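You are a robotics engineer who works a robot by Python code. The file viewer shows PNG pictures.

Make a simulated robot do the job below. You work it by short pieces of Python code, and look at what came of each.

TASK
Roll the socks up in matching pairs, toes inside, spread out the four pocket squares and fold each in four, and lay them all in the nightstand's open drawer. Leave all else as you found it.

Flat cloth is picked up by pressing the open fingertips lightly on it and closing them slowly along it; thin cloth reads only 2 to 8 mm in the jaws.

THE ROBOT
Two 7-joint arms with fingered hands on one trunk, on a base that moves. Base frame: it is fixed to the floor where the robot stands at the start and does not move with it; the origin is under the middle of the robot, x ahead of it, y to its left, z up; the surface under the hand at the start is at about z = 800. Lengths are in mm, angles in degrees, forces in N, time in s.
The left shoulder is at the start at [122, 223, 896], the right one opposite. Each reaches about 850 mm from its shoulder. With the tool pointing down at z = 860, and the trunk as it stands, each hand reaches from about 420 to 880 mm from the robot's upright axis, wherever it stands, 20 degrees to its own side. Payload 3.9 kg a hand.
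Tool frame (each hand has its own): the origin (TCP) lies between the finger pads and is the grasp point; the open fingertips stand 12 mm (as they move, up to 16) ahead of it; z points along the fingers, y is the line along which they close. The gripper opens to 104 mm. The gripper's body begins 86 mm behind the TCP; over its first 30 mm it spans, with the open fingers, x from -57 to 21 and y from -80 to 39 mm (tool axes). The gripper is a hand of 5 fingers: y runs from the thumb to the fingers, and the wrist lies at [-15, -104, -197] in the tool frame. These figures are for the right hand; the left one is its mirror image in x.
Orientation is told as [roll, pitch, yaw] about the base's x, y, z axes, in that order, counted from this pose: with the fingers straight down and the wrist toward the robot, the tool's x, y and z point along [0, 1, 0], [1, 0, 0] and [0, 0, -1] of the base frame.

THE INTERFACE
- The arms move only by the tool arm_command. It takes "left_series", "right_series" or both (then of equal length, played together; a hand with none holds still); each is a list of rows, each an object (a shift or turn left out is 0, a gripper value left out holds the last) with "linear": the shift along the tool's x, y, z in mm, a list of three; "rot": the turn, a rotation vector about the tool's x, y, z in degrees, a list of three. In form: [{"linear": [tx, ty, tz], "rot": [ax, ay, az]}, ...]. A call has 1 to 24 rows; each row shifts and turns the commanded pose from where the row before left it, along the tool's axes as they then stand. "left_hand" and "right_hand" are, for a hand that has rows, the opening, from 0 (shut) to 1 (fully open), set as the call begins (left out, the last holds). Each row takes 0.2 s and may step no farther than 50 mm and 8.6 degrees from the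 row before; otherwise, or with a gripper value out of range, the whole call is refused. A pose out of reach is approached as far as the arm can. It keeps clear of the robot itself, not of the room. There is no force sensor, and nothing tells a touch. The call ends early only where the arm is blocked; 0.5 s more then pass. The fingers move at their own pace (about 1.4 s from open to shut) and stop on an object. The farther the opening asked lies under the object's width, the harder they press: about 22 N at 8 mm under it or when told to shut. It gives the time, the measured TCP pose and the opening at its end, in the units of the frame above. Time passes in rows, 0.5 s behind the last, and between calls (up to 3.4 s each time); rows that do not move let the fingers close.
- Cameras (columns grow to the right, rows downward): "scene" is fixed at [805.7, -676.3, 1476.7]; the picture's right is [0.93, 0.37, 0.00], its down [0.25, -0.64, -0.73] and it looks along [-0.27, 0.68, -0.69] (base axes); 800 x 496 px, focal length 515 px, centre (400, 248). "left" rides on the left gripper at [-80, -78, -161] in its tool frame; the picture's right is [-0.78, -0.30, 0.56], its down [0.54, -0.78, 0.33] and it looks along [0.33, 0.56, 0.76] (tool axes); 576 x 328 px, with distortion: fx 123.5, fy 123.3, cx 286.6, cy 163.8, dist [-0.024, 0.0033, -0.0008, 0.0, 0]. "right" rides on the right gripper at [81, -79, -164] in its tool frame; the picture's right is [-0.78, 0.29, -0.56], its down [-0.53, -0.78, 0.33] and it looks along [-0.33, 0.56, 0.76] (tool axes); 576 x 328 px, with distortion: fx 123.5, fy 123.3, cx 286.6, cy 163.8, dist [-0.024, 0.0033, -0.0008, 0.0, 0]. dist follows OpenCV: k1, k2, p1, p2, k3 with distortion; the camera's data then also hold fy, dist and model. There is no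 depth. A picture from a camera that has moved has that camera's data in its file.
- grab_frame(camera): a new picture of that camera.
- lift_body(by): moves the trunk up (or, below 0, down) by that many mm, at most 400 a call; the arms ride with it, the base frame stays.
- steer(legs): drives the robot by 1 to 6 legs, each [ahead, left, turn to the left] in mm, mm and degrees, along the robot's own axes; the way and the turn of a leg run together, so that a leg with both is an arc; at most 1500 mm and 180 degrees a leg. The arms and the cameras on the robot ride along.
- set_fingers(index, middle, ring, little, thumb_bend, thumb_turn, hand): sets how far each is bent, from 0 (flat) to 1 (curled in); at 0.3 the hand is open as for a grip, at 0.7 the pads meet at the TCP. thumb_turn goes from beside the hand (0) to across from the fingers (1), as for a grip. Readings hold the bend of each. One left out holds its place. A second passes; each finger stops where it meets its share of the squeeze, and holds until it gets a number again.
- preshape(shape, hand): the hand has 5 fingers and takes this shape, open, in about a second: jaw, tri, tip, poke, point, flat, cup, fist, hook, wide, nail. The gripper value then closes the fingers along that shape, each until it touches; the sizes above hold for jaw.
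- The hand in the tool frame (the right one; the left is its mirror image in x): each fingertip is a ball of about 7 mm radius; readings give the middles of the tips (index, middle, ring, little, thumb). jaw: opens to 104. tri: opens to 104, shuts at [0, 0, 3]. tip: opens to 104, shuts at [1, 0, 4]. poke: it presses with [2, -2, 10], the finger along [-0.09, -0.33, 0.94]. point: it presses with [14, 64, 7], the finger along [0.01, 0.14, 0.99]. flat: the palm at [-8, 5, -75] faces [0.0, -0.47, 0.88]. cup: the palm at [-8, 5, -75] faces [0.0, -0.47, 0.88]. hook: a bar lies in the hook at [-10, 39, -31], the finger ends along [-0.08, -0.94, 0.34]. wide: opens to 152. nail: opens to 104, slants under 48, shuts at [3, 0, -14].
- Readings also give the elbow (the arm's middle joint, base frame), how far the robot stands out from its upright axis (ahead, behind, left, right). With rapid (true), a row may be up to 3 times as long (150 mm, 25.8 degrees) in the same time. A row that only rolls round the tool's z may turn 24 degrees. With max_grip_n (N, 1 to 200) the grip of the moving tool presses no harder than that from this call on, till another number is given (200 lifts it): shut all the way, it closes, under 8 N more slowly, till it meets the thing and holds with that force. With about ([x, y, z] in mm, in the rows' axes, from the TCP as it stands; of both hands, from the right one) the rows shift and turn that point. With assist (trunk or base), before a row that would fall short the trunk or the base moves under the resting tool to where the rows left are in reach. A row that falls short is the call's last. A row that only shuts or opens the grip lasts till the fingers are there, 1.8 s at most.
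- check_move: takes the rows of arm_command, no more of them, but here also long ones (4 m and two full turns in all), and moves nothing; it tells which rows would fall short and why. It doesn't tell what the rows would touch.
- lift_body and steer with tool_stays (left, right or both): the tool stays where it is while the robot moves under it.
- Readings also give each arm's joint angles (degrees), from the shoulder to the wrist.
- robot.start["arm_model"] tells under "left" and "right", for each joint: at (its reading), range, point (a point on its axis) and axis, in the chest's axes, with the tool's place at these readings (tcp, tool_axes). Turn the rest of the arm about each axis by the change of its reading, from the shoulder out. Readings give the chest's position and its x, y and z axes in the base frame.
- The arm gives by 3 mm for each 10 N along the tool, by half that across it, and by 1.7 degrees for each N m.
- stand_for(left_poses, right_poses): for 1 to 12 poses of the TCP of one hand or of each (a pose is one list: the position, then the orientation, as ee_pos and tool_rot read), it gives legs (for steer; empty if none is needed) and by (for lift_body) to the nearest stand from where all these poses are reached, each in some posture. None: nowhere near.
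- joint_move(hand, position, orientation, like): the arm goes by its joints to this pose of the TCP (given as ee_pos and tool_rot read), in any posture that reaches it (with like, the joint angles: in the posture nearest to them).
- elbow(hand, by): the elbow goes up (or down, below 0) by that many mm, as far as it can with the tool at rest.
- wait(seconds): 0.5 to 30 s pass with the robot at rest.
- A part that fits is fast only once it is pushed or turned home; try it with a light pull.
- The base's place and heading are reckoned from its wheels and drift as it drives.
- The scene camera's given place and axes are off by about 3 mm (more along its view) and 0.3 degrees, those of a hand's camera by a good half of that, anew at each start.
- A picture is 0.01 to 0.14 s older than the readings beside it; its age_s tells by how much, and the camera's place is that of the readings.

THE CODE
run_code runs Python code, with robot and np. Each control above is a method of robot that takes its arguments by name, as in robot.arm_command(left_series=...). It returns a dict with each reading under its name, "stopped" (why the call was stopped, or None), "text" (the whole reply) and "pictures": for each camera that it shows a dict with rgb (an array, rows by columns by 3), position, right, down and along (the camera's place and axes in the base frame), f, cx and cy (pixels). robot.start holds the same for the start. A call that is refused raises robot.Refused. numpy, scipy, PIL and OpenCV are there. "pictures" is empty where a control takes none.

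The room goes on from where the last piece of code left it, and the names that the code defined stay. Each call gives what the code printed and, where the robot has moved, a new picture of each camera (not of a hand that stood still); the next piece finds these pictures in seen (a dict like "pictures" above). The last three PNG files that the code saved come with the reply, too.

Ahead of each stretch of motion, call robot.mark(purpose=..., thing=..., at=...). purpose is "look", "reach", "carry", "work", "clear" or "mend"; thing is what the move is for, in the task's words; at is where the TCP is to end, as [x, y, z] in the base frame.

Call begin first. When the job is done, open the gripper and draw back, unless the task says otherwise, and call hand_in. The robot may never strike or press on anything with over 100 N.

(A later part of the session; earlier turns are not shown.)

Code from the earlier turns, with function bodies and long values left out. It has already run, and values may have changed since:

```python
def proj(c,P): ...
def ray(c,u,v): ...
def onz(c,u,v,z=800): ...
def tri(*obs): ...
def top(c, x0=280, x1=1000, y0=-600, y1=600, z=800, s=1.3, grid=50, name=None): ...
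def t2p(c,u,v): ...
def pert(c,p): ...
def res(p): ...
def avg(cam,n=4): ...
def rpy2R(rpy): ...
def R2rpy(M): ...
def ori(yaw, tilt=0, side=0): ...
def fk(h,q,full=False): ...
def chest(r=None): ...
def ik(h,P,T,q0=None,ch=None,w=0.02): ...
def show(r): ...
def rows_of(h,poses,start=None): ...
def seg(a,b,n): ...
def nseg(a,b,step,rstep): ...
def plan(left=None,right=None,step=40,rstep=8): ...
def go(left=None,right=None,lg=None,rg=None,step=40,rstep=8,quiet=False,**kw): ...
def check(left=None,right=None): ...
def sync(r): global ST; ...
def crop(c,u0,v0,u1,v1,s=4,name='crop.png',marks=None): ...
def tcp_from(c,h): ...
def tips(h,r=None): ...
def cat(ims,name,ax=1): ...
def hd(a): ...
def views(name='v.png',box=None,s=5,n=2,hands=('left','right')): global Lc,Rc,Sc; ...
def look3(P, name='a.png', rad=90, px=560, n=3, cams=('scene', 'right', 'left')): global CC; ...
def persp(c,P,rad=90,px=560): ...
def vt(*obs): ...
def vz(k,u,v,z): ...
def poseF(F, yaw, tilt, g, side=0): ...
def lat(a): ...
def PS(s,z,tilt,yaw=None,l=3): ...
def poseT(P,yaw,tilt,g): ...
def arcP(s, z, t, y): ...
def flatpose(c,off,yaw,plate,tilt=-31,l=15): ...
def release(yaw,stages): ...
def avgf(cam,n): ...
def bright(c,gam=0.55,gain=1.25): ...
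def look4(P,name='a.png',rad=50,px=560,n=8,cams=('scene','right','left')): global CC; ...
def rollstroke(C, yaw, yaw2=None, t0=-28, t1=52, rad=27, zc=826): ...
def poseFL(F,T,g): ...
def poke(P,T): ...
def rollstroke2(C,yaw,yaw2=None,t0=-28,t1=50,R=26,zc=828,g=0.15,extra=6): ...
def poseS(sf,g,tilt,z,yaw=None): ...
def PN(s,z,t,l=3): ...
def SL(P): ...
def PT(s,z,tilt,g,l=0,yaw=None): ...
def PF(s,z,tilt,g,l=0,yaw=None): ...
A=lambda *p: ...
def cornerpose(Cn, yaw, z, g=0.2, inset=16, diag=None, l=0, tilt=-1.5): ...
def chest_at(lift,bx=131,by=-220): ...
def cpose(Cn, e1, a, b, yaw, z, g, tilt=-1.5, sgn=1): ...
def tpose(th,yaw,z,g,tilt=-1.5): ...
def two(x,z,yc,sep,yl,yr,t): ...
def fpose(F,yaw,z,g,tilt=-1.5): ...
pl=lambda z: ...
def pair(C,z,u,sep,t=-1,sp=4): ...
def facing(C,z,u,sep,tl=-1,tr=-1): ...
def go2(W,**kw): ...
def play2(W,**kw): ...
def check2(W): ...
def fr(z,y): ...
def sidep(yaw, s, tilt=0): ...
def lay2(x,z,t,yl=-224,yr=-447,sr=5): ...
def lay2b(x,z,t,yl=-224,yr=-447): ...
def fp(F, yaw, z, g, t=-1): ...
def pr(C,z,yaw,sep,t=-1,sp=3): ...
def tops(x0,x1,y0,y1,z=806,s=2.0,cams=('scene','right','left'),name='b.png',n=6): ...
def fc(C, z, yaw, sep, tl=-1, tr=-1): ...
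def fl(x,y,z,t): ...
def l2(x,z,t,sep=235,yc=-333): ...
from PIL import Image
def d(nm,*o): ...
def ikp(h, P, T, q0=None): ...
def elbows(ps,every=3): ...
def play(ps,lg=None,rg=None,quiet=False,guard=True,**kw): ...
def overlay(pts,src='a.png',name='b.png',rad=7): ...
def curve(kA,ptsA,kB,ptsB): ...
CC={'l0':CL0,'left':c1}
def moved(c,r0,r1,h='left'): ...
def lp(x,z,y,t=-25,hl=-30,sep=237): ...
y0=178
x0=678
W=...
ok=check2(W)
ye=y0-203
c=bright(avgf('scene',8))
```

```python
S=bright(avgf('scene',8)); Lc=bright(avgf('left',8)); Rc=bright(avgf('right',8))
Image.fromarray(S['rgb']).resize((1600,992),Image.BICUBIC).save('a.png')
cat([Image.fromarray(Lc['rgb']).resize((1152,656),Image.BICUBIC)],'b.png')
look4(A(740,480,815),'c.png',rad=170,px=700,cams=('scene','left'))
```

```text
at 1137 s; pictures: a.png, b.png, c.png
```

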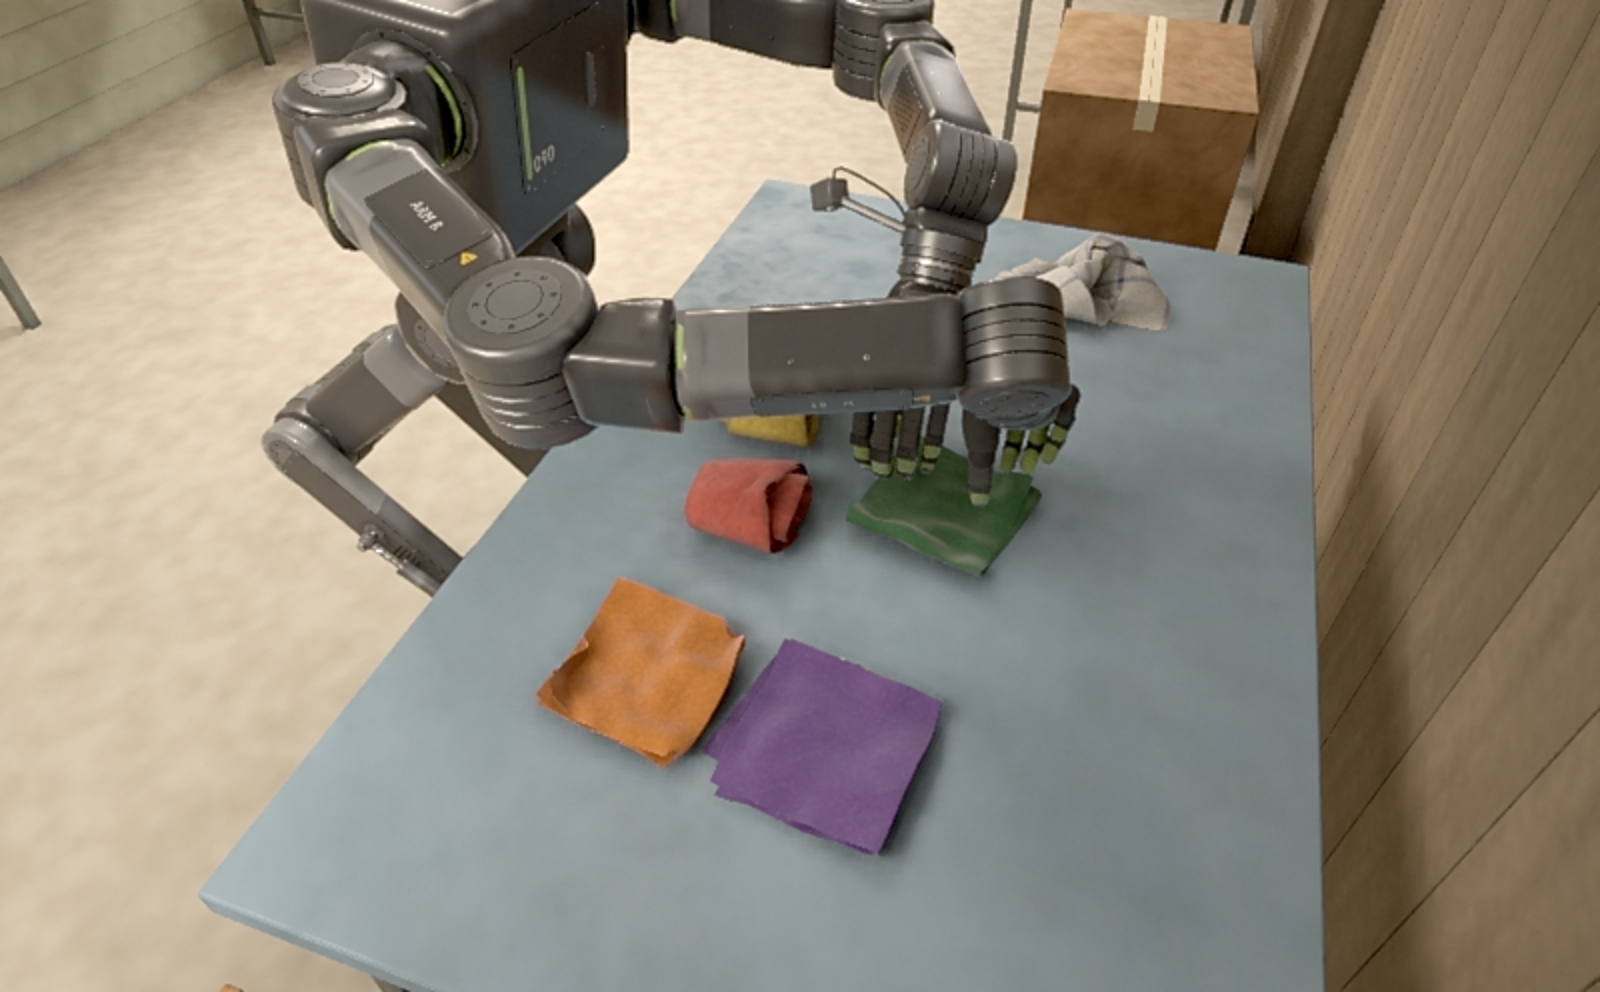

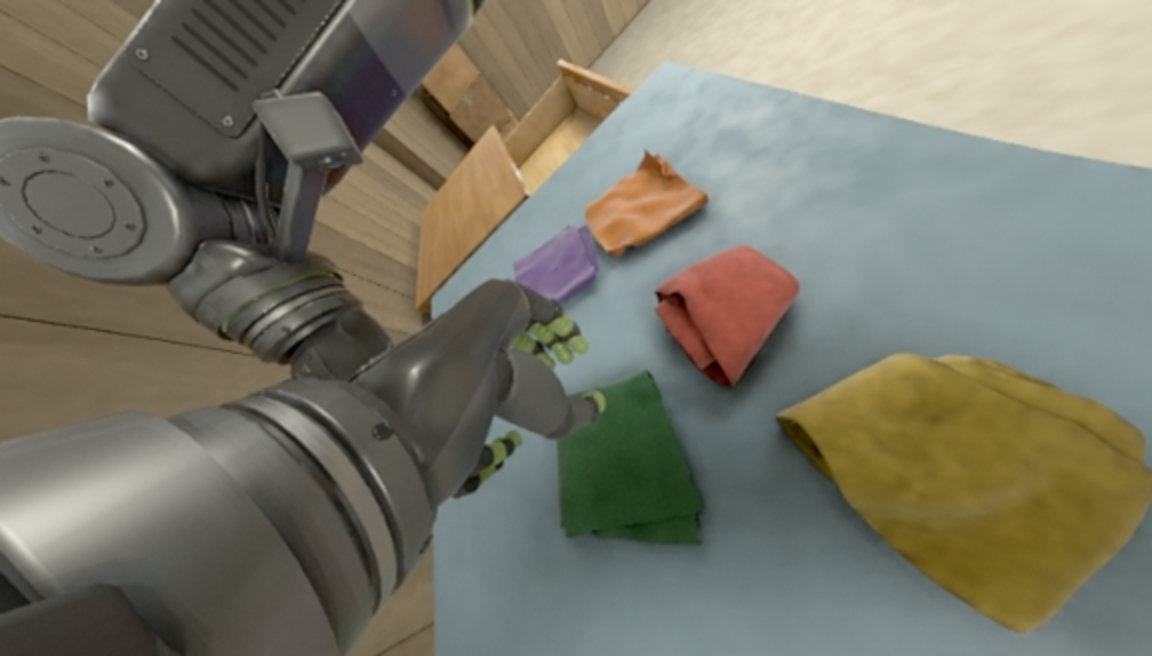

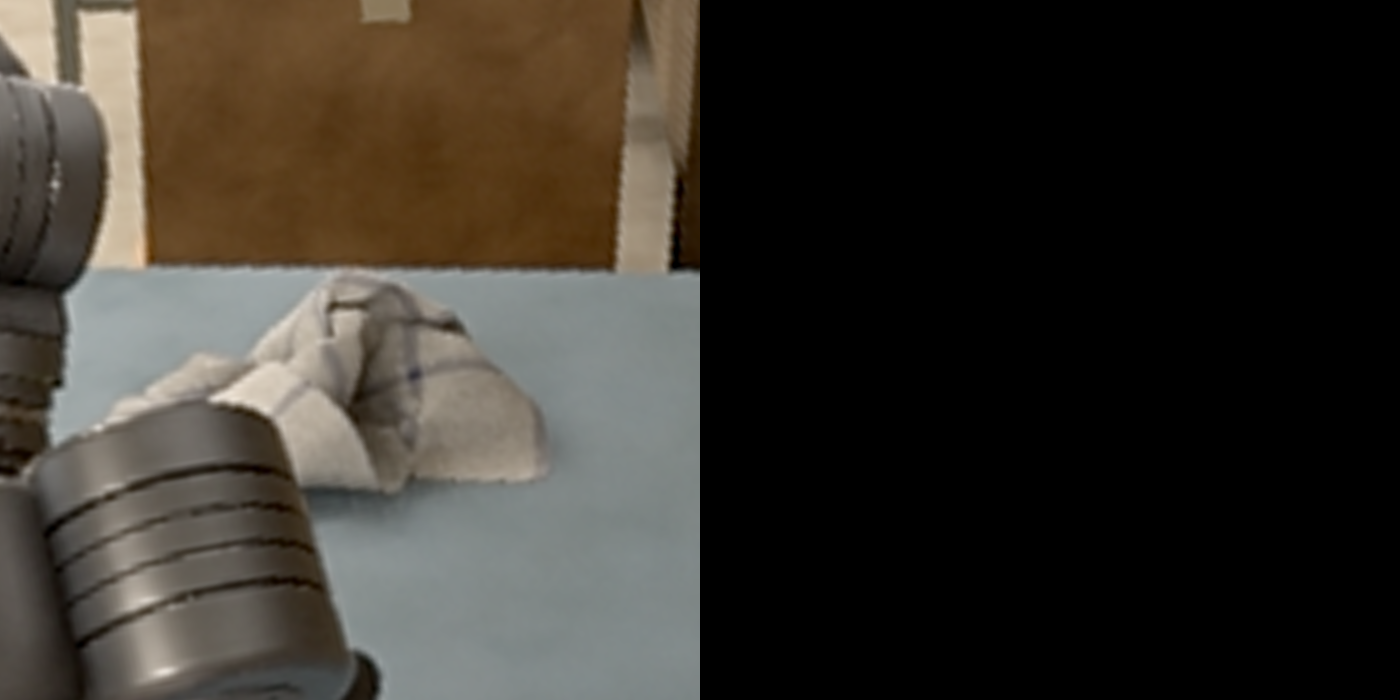

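```python
look4(A(740,480,815),'c.png',rad=170,px=700,cams=('scene','right'))
Image.fromarray(Rc['rgb']).resize((1152,656),Image.BICUBIC).save('b.png')
c0=robot.start['pictures']['scene']
persp(bright(c0),A(740,480,815),170,800).save('a.png')
```

```text
at 1137 s; pictures: c.png, b.png, a.png
```

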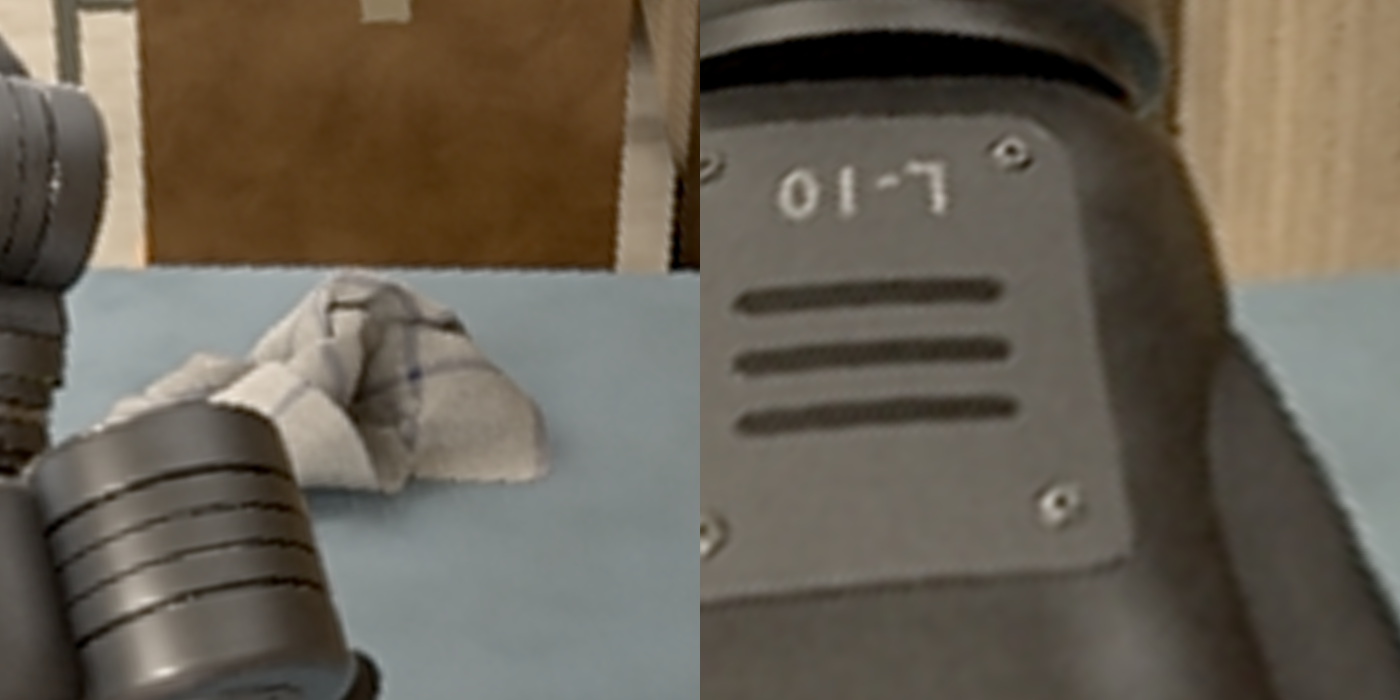

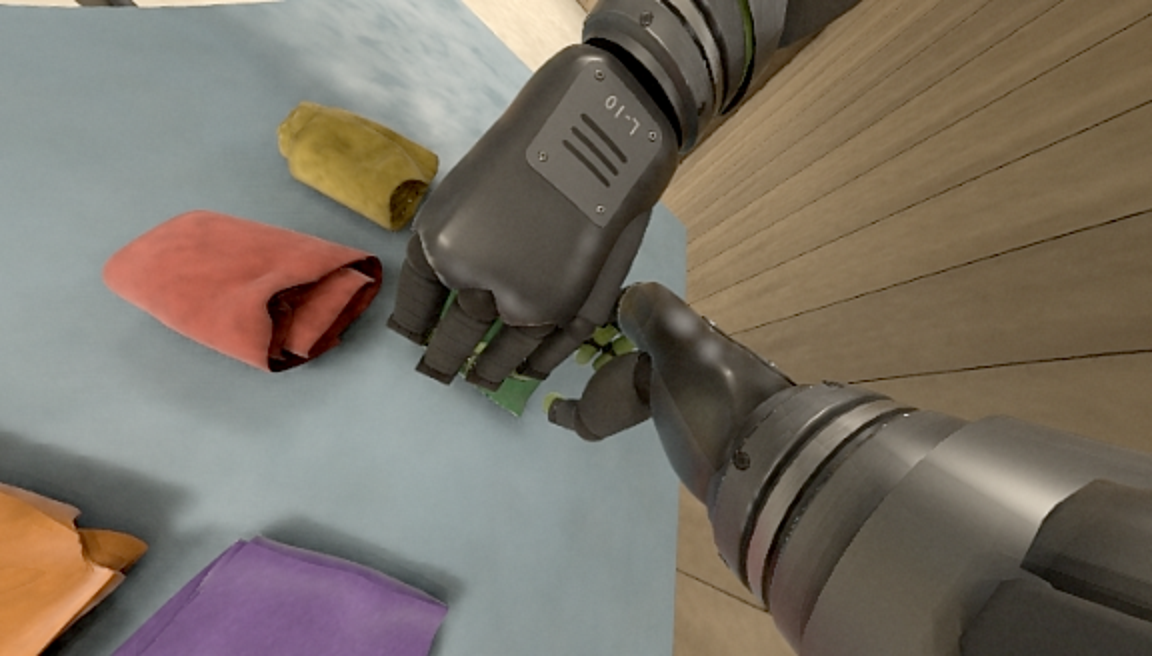

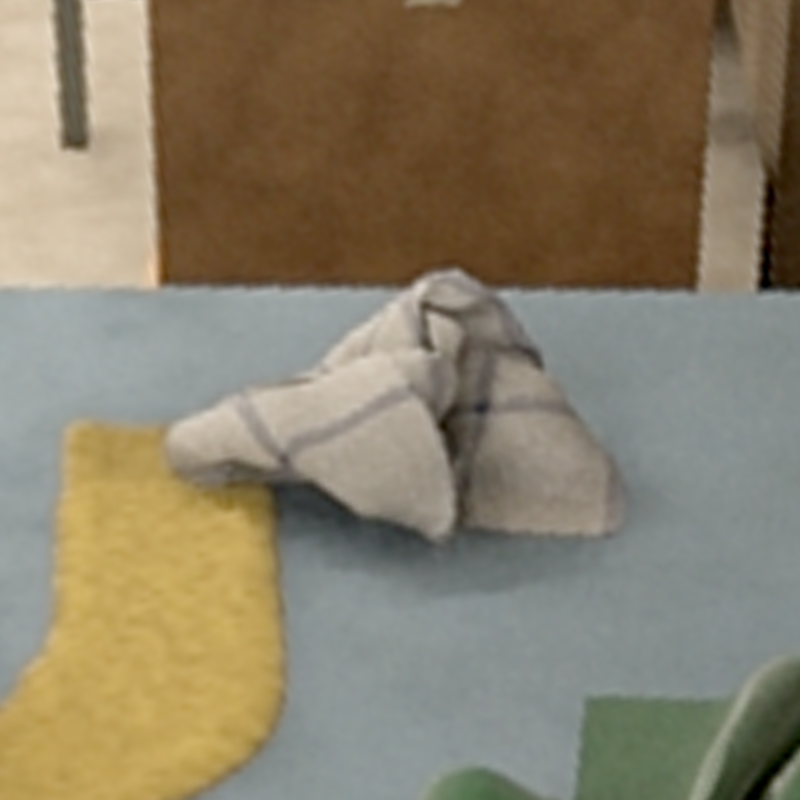

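```python
W=[((A(631,10,935),ori(-86)),(A(726,-52,935),ori(87))),
   ((A(660,200,985),ori(-50)),(A(680,-30,985),ori(55))),
   ((A(715,385,965),ori(-5)),(A(600,40,1010),ori(15)))]
ok=check2(W);print(ok)
print(elbows(plan([w[0] for w in W],[w[1] for w in W])))
if ok:
    robot.mark(purpose='reach',thing='grey pocket square',at=[715,385,965])
    go2(W,lg=.45,rg=.3)
    look4(A(740,470,815),'c.png',rad=170,px=760,cams=('scene','left'))
    top(CC['left'],600,900,320,620,z=810,s=3,grid=20,name='a.png')
```

```text
every row is in reach
left fingertips at the last pose, as now bent (base frame): [[737.0, 379.0, 960.0], [740.0, 396.0, 960.0], [741.0, 413.0, 964.0], [744.0, 428.0, 976.0], [692.0, 389.0, 961.0]]
right fingertips at the last pose, as now bent (base frame): [[621.0, 50.0, 1006.0], [625.0, 34.0, 1006.0], [630.0, 18.0, 1010.0], [635.0, 5.0, 1022.0], [577.0, 33.0, 1007.0]]
True
{'left': array([[ 500.,  357., 1092.],
       [ 494.,  459., 1103.],
       [ 460.,  549., 1122.],
       [ 428.,  597., 1122.],
       [ 403.,  624., 1123.]]), 'right': array([[ 446., -228., 1083.],
       [ 421., -264., 1090.],
       [ 393., -293., 1104.],
       [ 384., -301., 1125.],
       [ 393., -282., 1174.]])}
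t 1140.6 stopped None
left [716.1, 387.3, 964.5] [-0.4, 0.2, -5.0] w 44.6 err [ 1.1  2.3 -0.5] bend [0.52, 0.52, 0.52, 0.52, 0.54, 1.0] q [112, 50, -101, 98, 73, -64, 50]
right [600.8, 39.0, 1009.8] [-0.4, -0.4, 14.8] w 32.0 err [ 0.8 -1.  -0.2] bend [0.58, 0.58, 0.58, 0.58, 0.57, 1.0] q [112, 47, -88, 119, 74, -77, 60]
at 1141 s; pictures: scene, right, left, c.png, a.png
```

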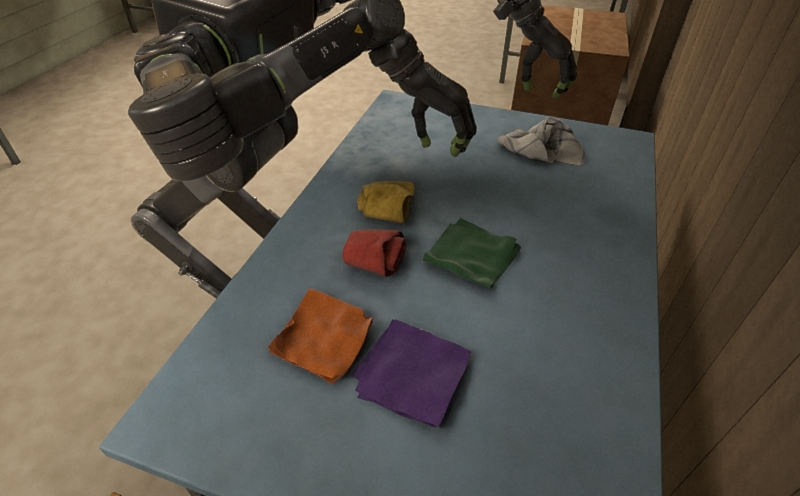

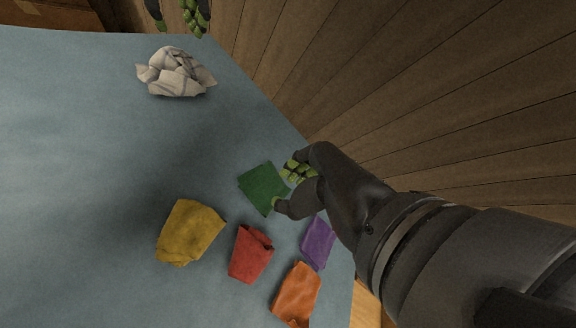

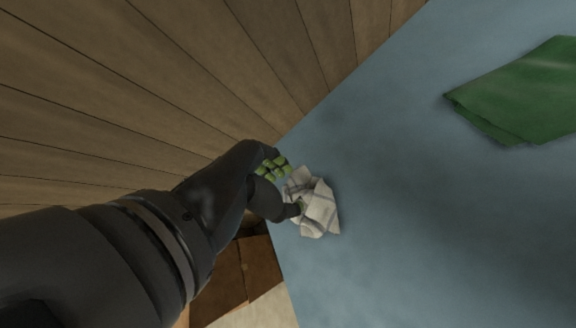

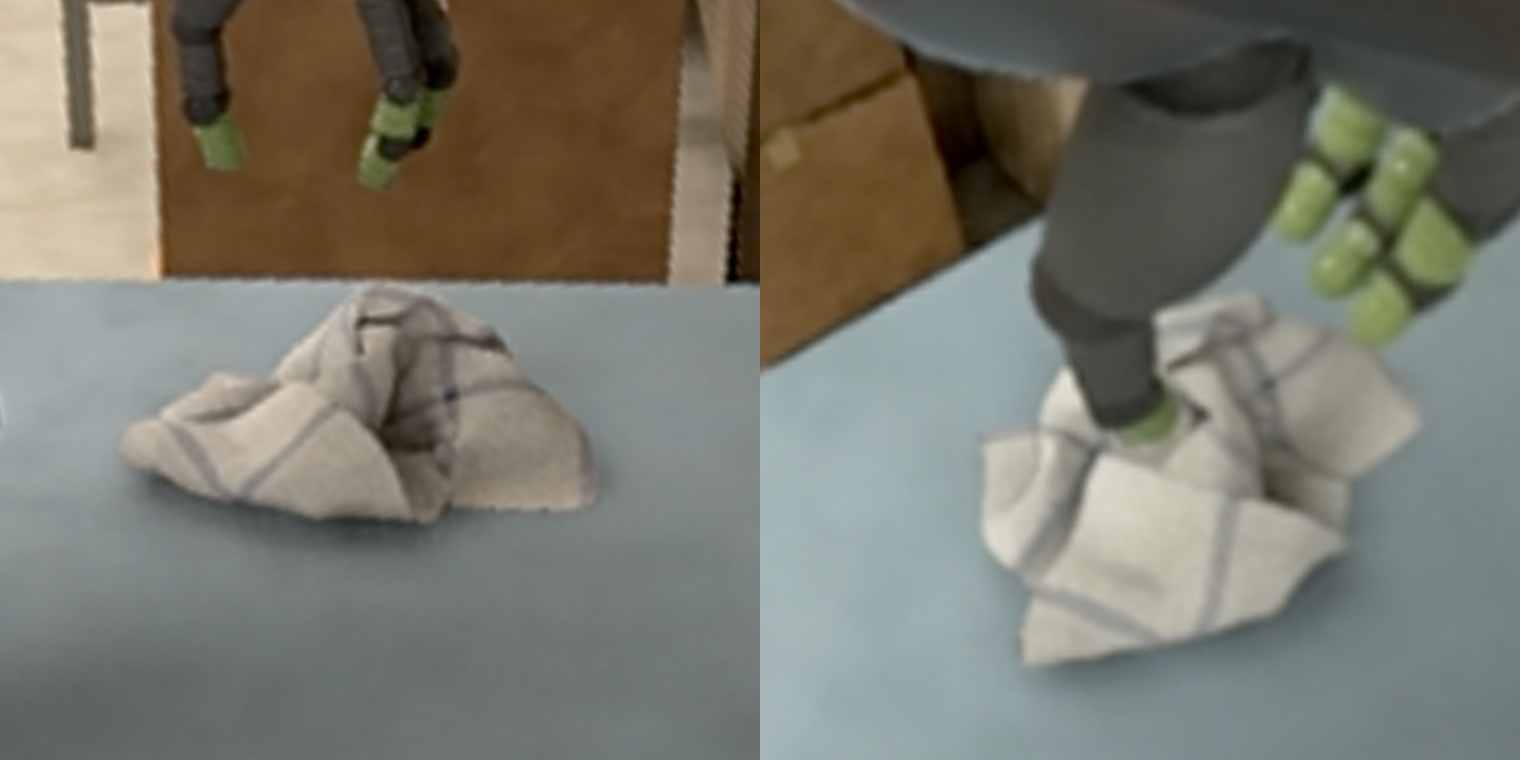

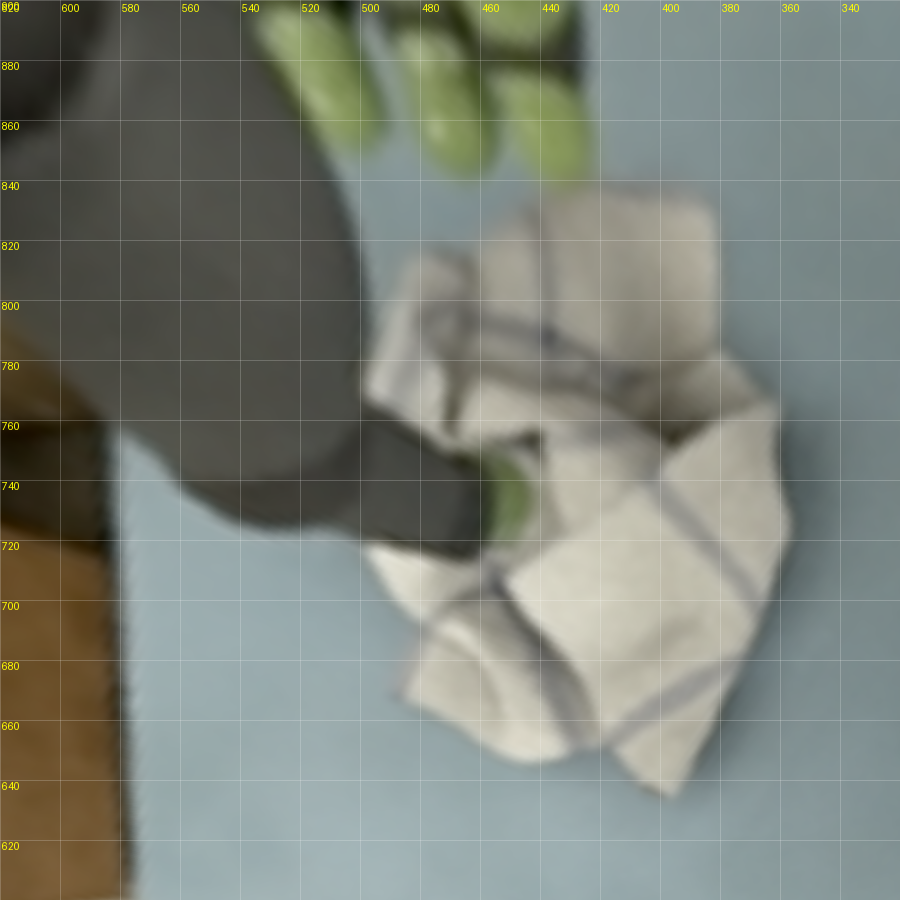

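```python
look4(A(805,410,815),'c.png',rad=75,px=620,n=16)
look4(A(740,440,815),'b.png',rad=140,px=620,n=16)
look4(A(805,410,815),'a.png',rad=75,px=620,n=16)
```

```text
at 1141 s; pictures: c.png, b.png, a.png
```

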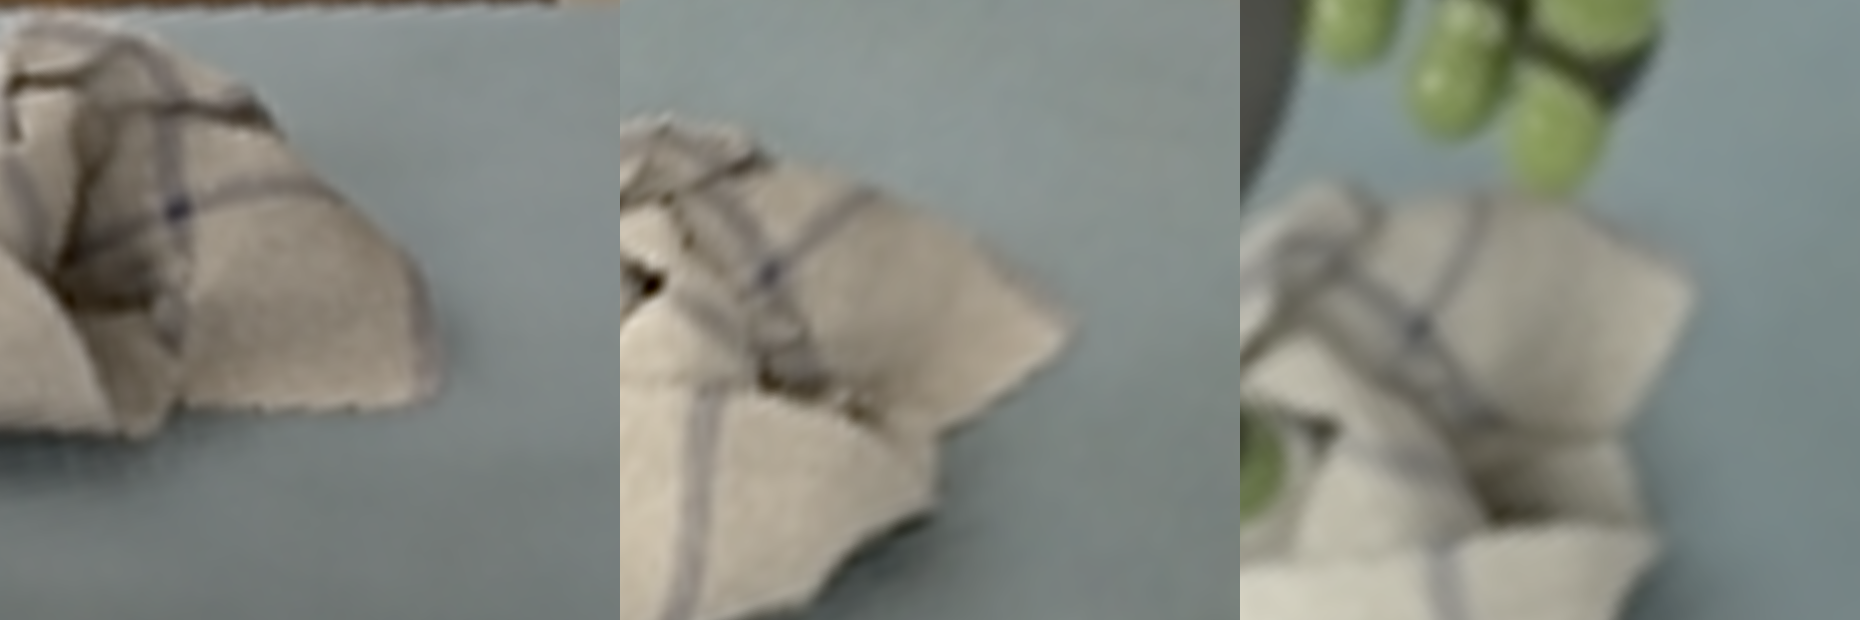

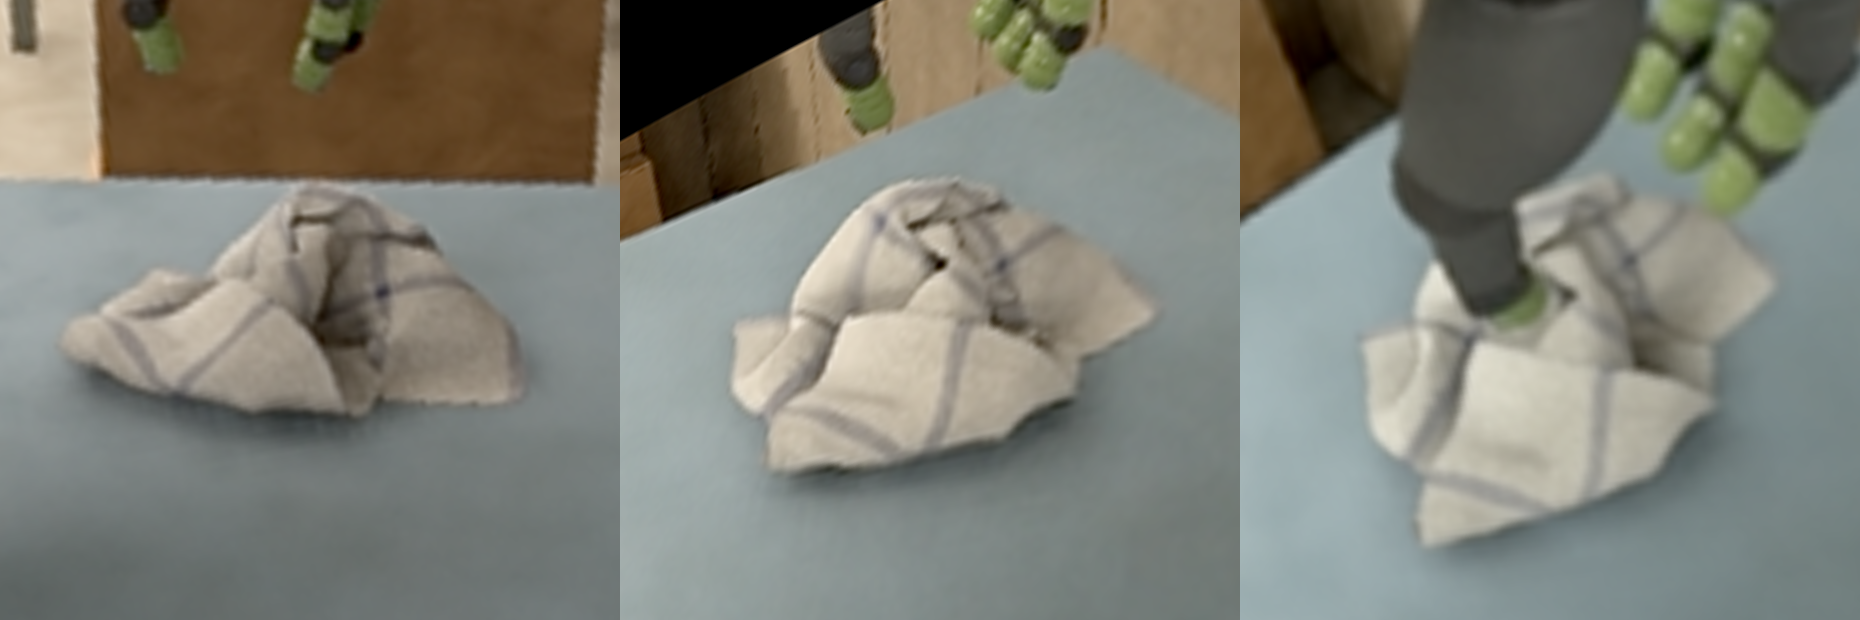

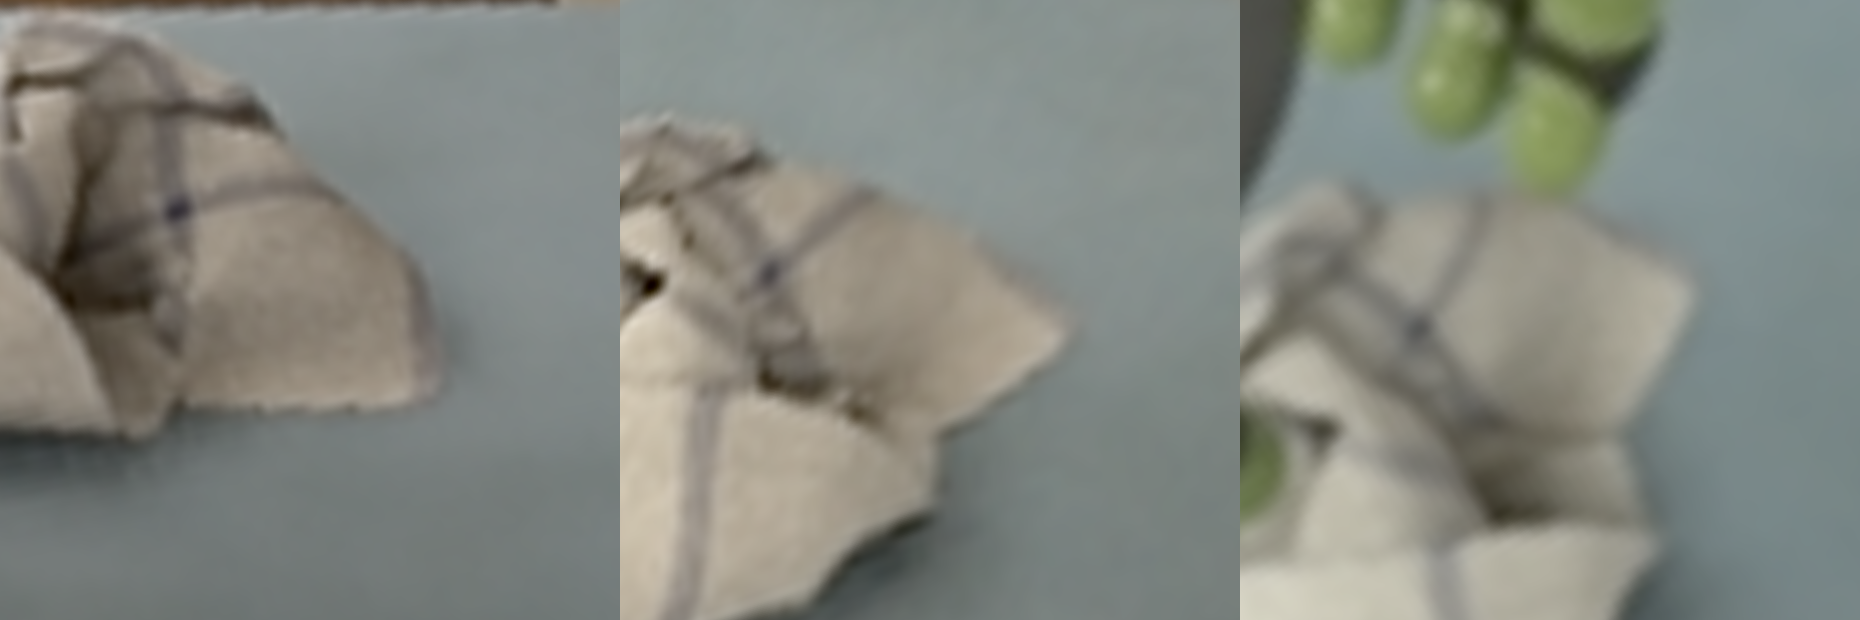

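```python
look4(A(668,465,812),'b.png',rad=60,px=620,n=16)
look4(A(660,400,815),'c.png',rad=60,px=620,n=16)
look4(A(740,440,815),'a.png',rad=140,px=620,n=16)
for nm,o in dict(farend=(('scene',520,398),('right',1158,312),('left',1772,275)),
  cross=(('scene',382,292),('right',998,268),('left',1630,262)),
  nearend=(('scene',58,345),('right',770,470),('left',1422,545)),
  leftend=(('right',735,325),('left',1365,338)),
  lowpt=(('scene',345,412),('right',1075,396),('left',1714,405)),
  ridge=(('scene',222,282),('right',845,316),('left',1472,345))).items():
    print(nm,vt(*o))
```

```text
farend (array([835. , 388.9, 803.9]), [0.1, 1.2, 1.2])
cross (array([773. , 428.8, 832.4]), [0.4, 3.0, 3.2])
nearend (array([632.8, 393.5, 820.1]), [1.0, 1.1, 1.5])
leftend (array([668.5, 489.6, 805.8]), [2.0, 2.0])
lowpt (array([760.7, 360.6, 813. ]), [1.4, 1.6, 2.4])
ridge (array([699.9, 445.6, 825.9]), [0.7, 1.3, 0.7])
at 1141 s; pictures: b.png, c.png, a.png
```

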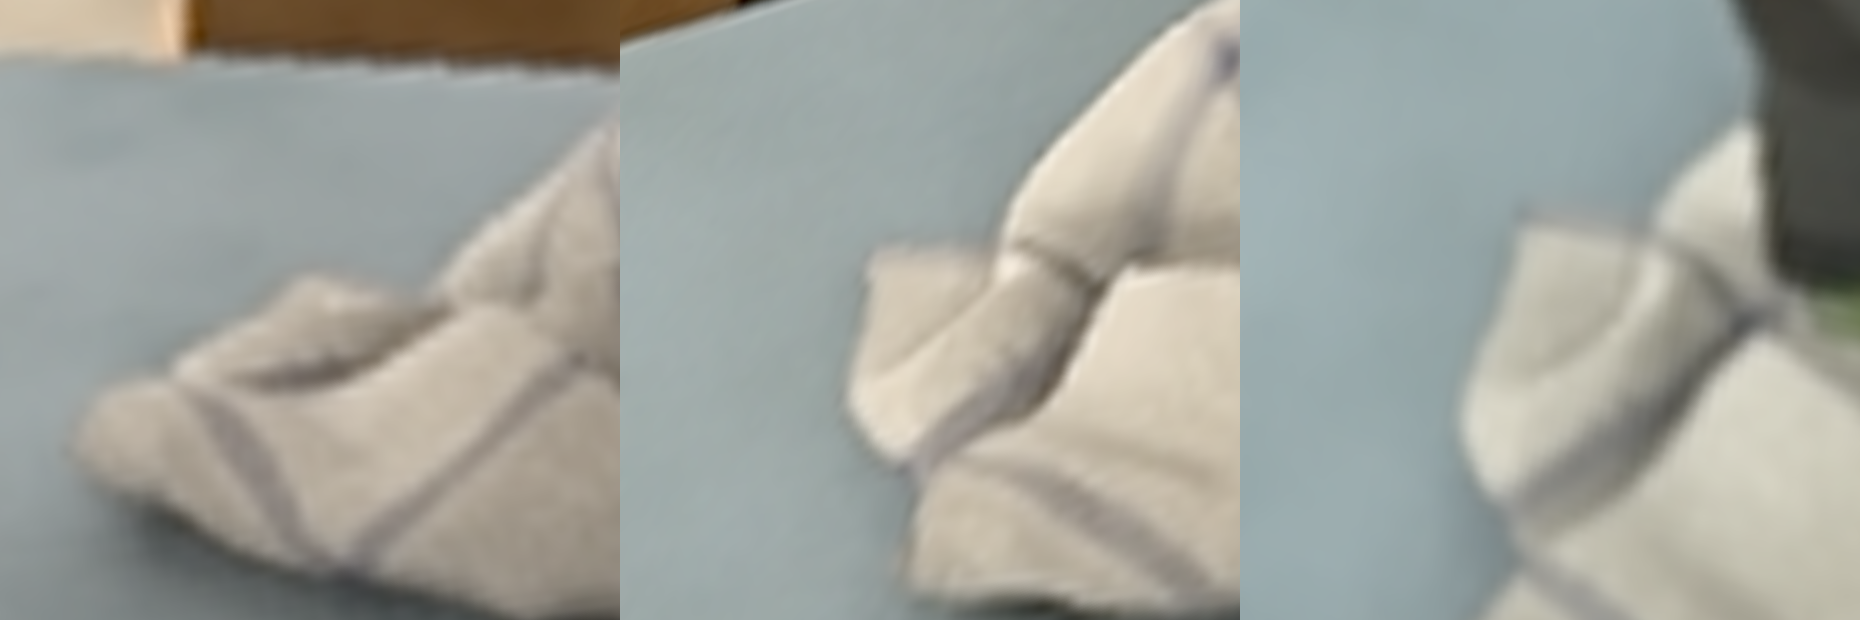

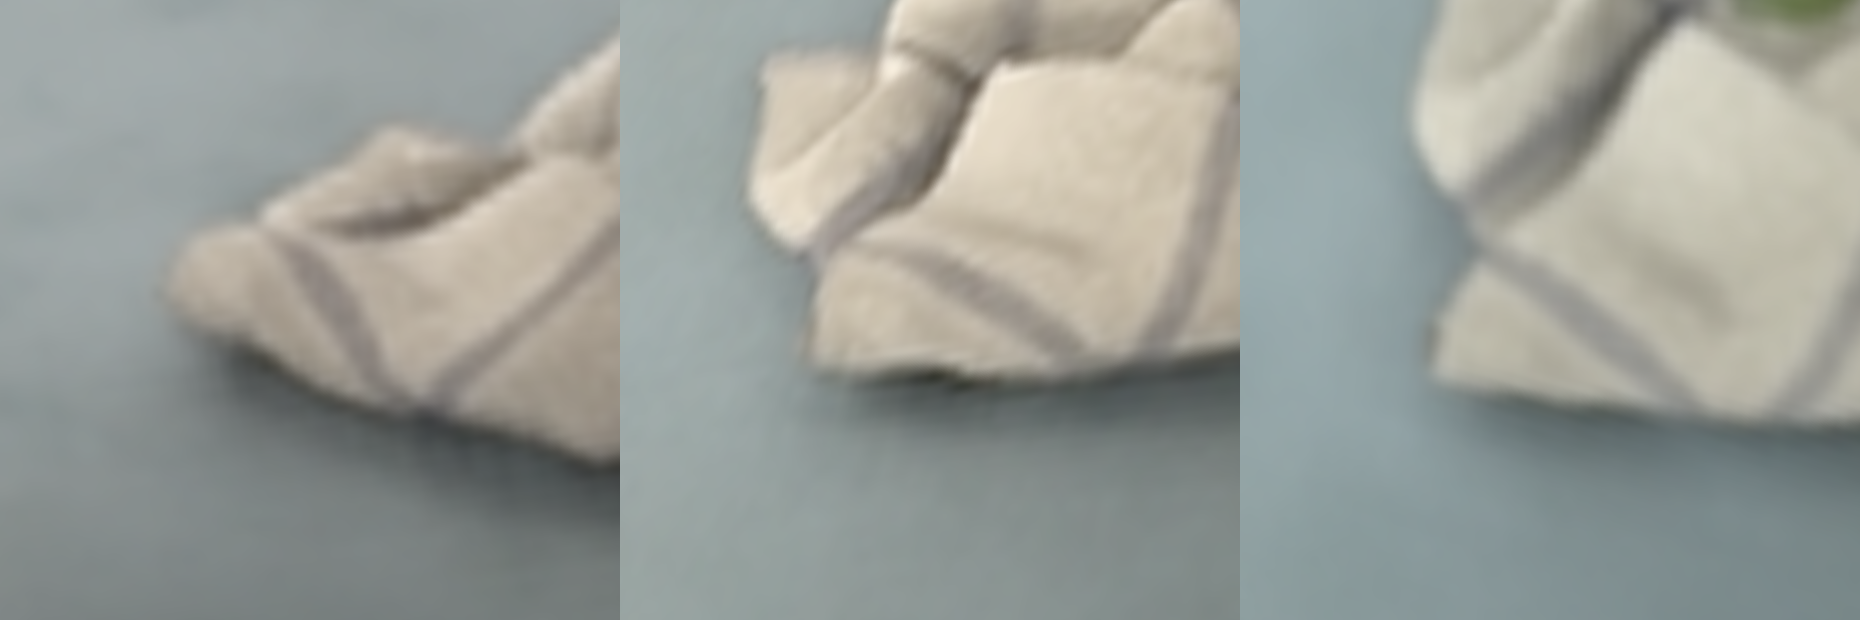

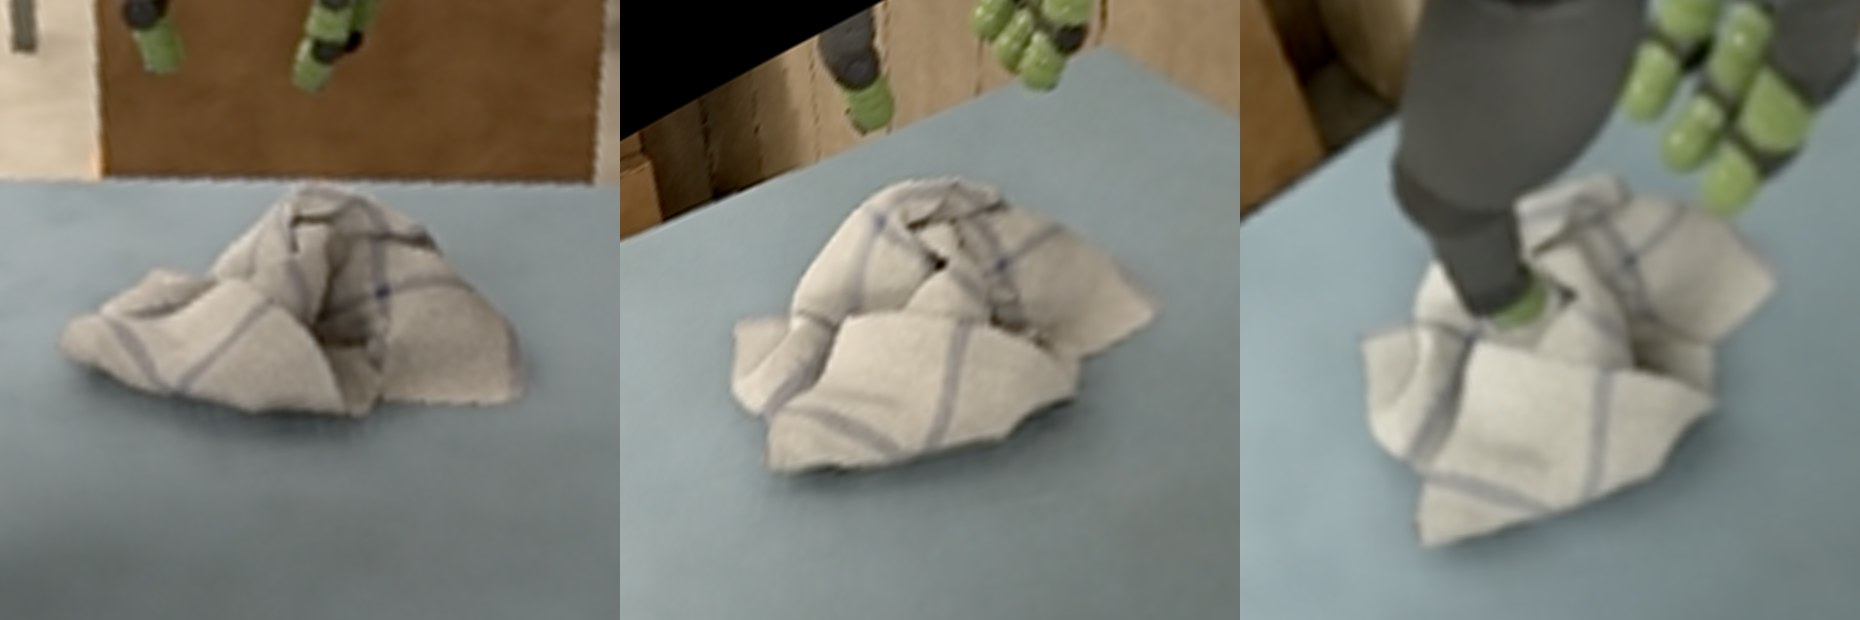

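```python
look4(A(668,465,812),'a.png',rad=60,px=620,n=16)
for nm,o in dict(tip=(('right',870,252),('left',1518,215)),
  e1=(('right',848,395),('left',1462,420)),
  X2=(('right',915,470),('left',1512,520)),
  pleat=(('right',1008,262),('left',1652,250)),
  X1=(('right',1098,285),('left',1745,320)),
  ).items():
    print(nm,vt(*o))
top(CC['left'],610,750,400,540,z=805,s=6,grid=10,name='b.png')
top(CC['right'],610,750,400,540,z=805,s=6,grid=10,name='c.png')
```

```text
tip (array([666.6, 489.5, 807.9]), [0.7, 0.7])
e1 (array([645. , 447. , 813.4]), [1.8, 1.8])
X2 (array([649.7, 426.7, 810.3]), [1.9, 1.9])
pleat (array([690.7, 475.7, 807.6]), [0.8, 0.8])
X1 (array([701.4, 454. , 814.9]), [2.4, 2.4])
at 1141 s; pictures: a.png, b.png, c.png
```

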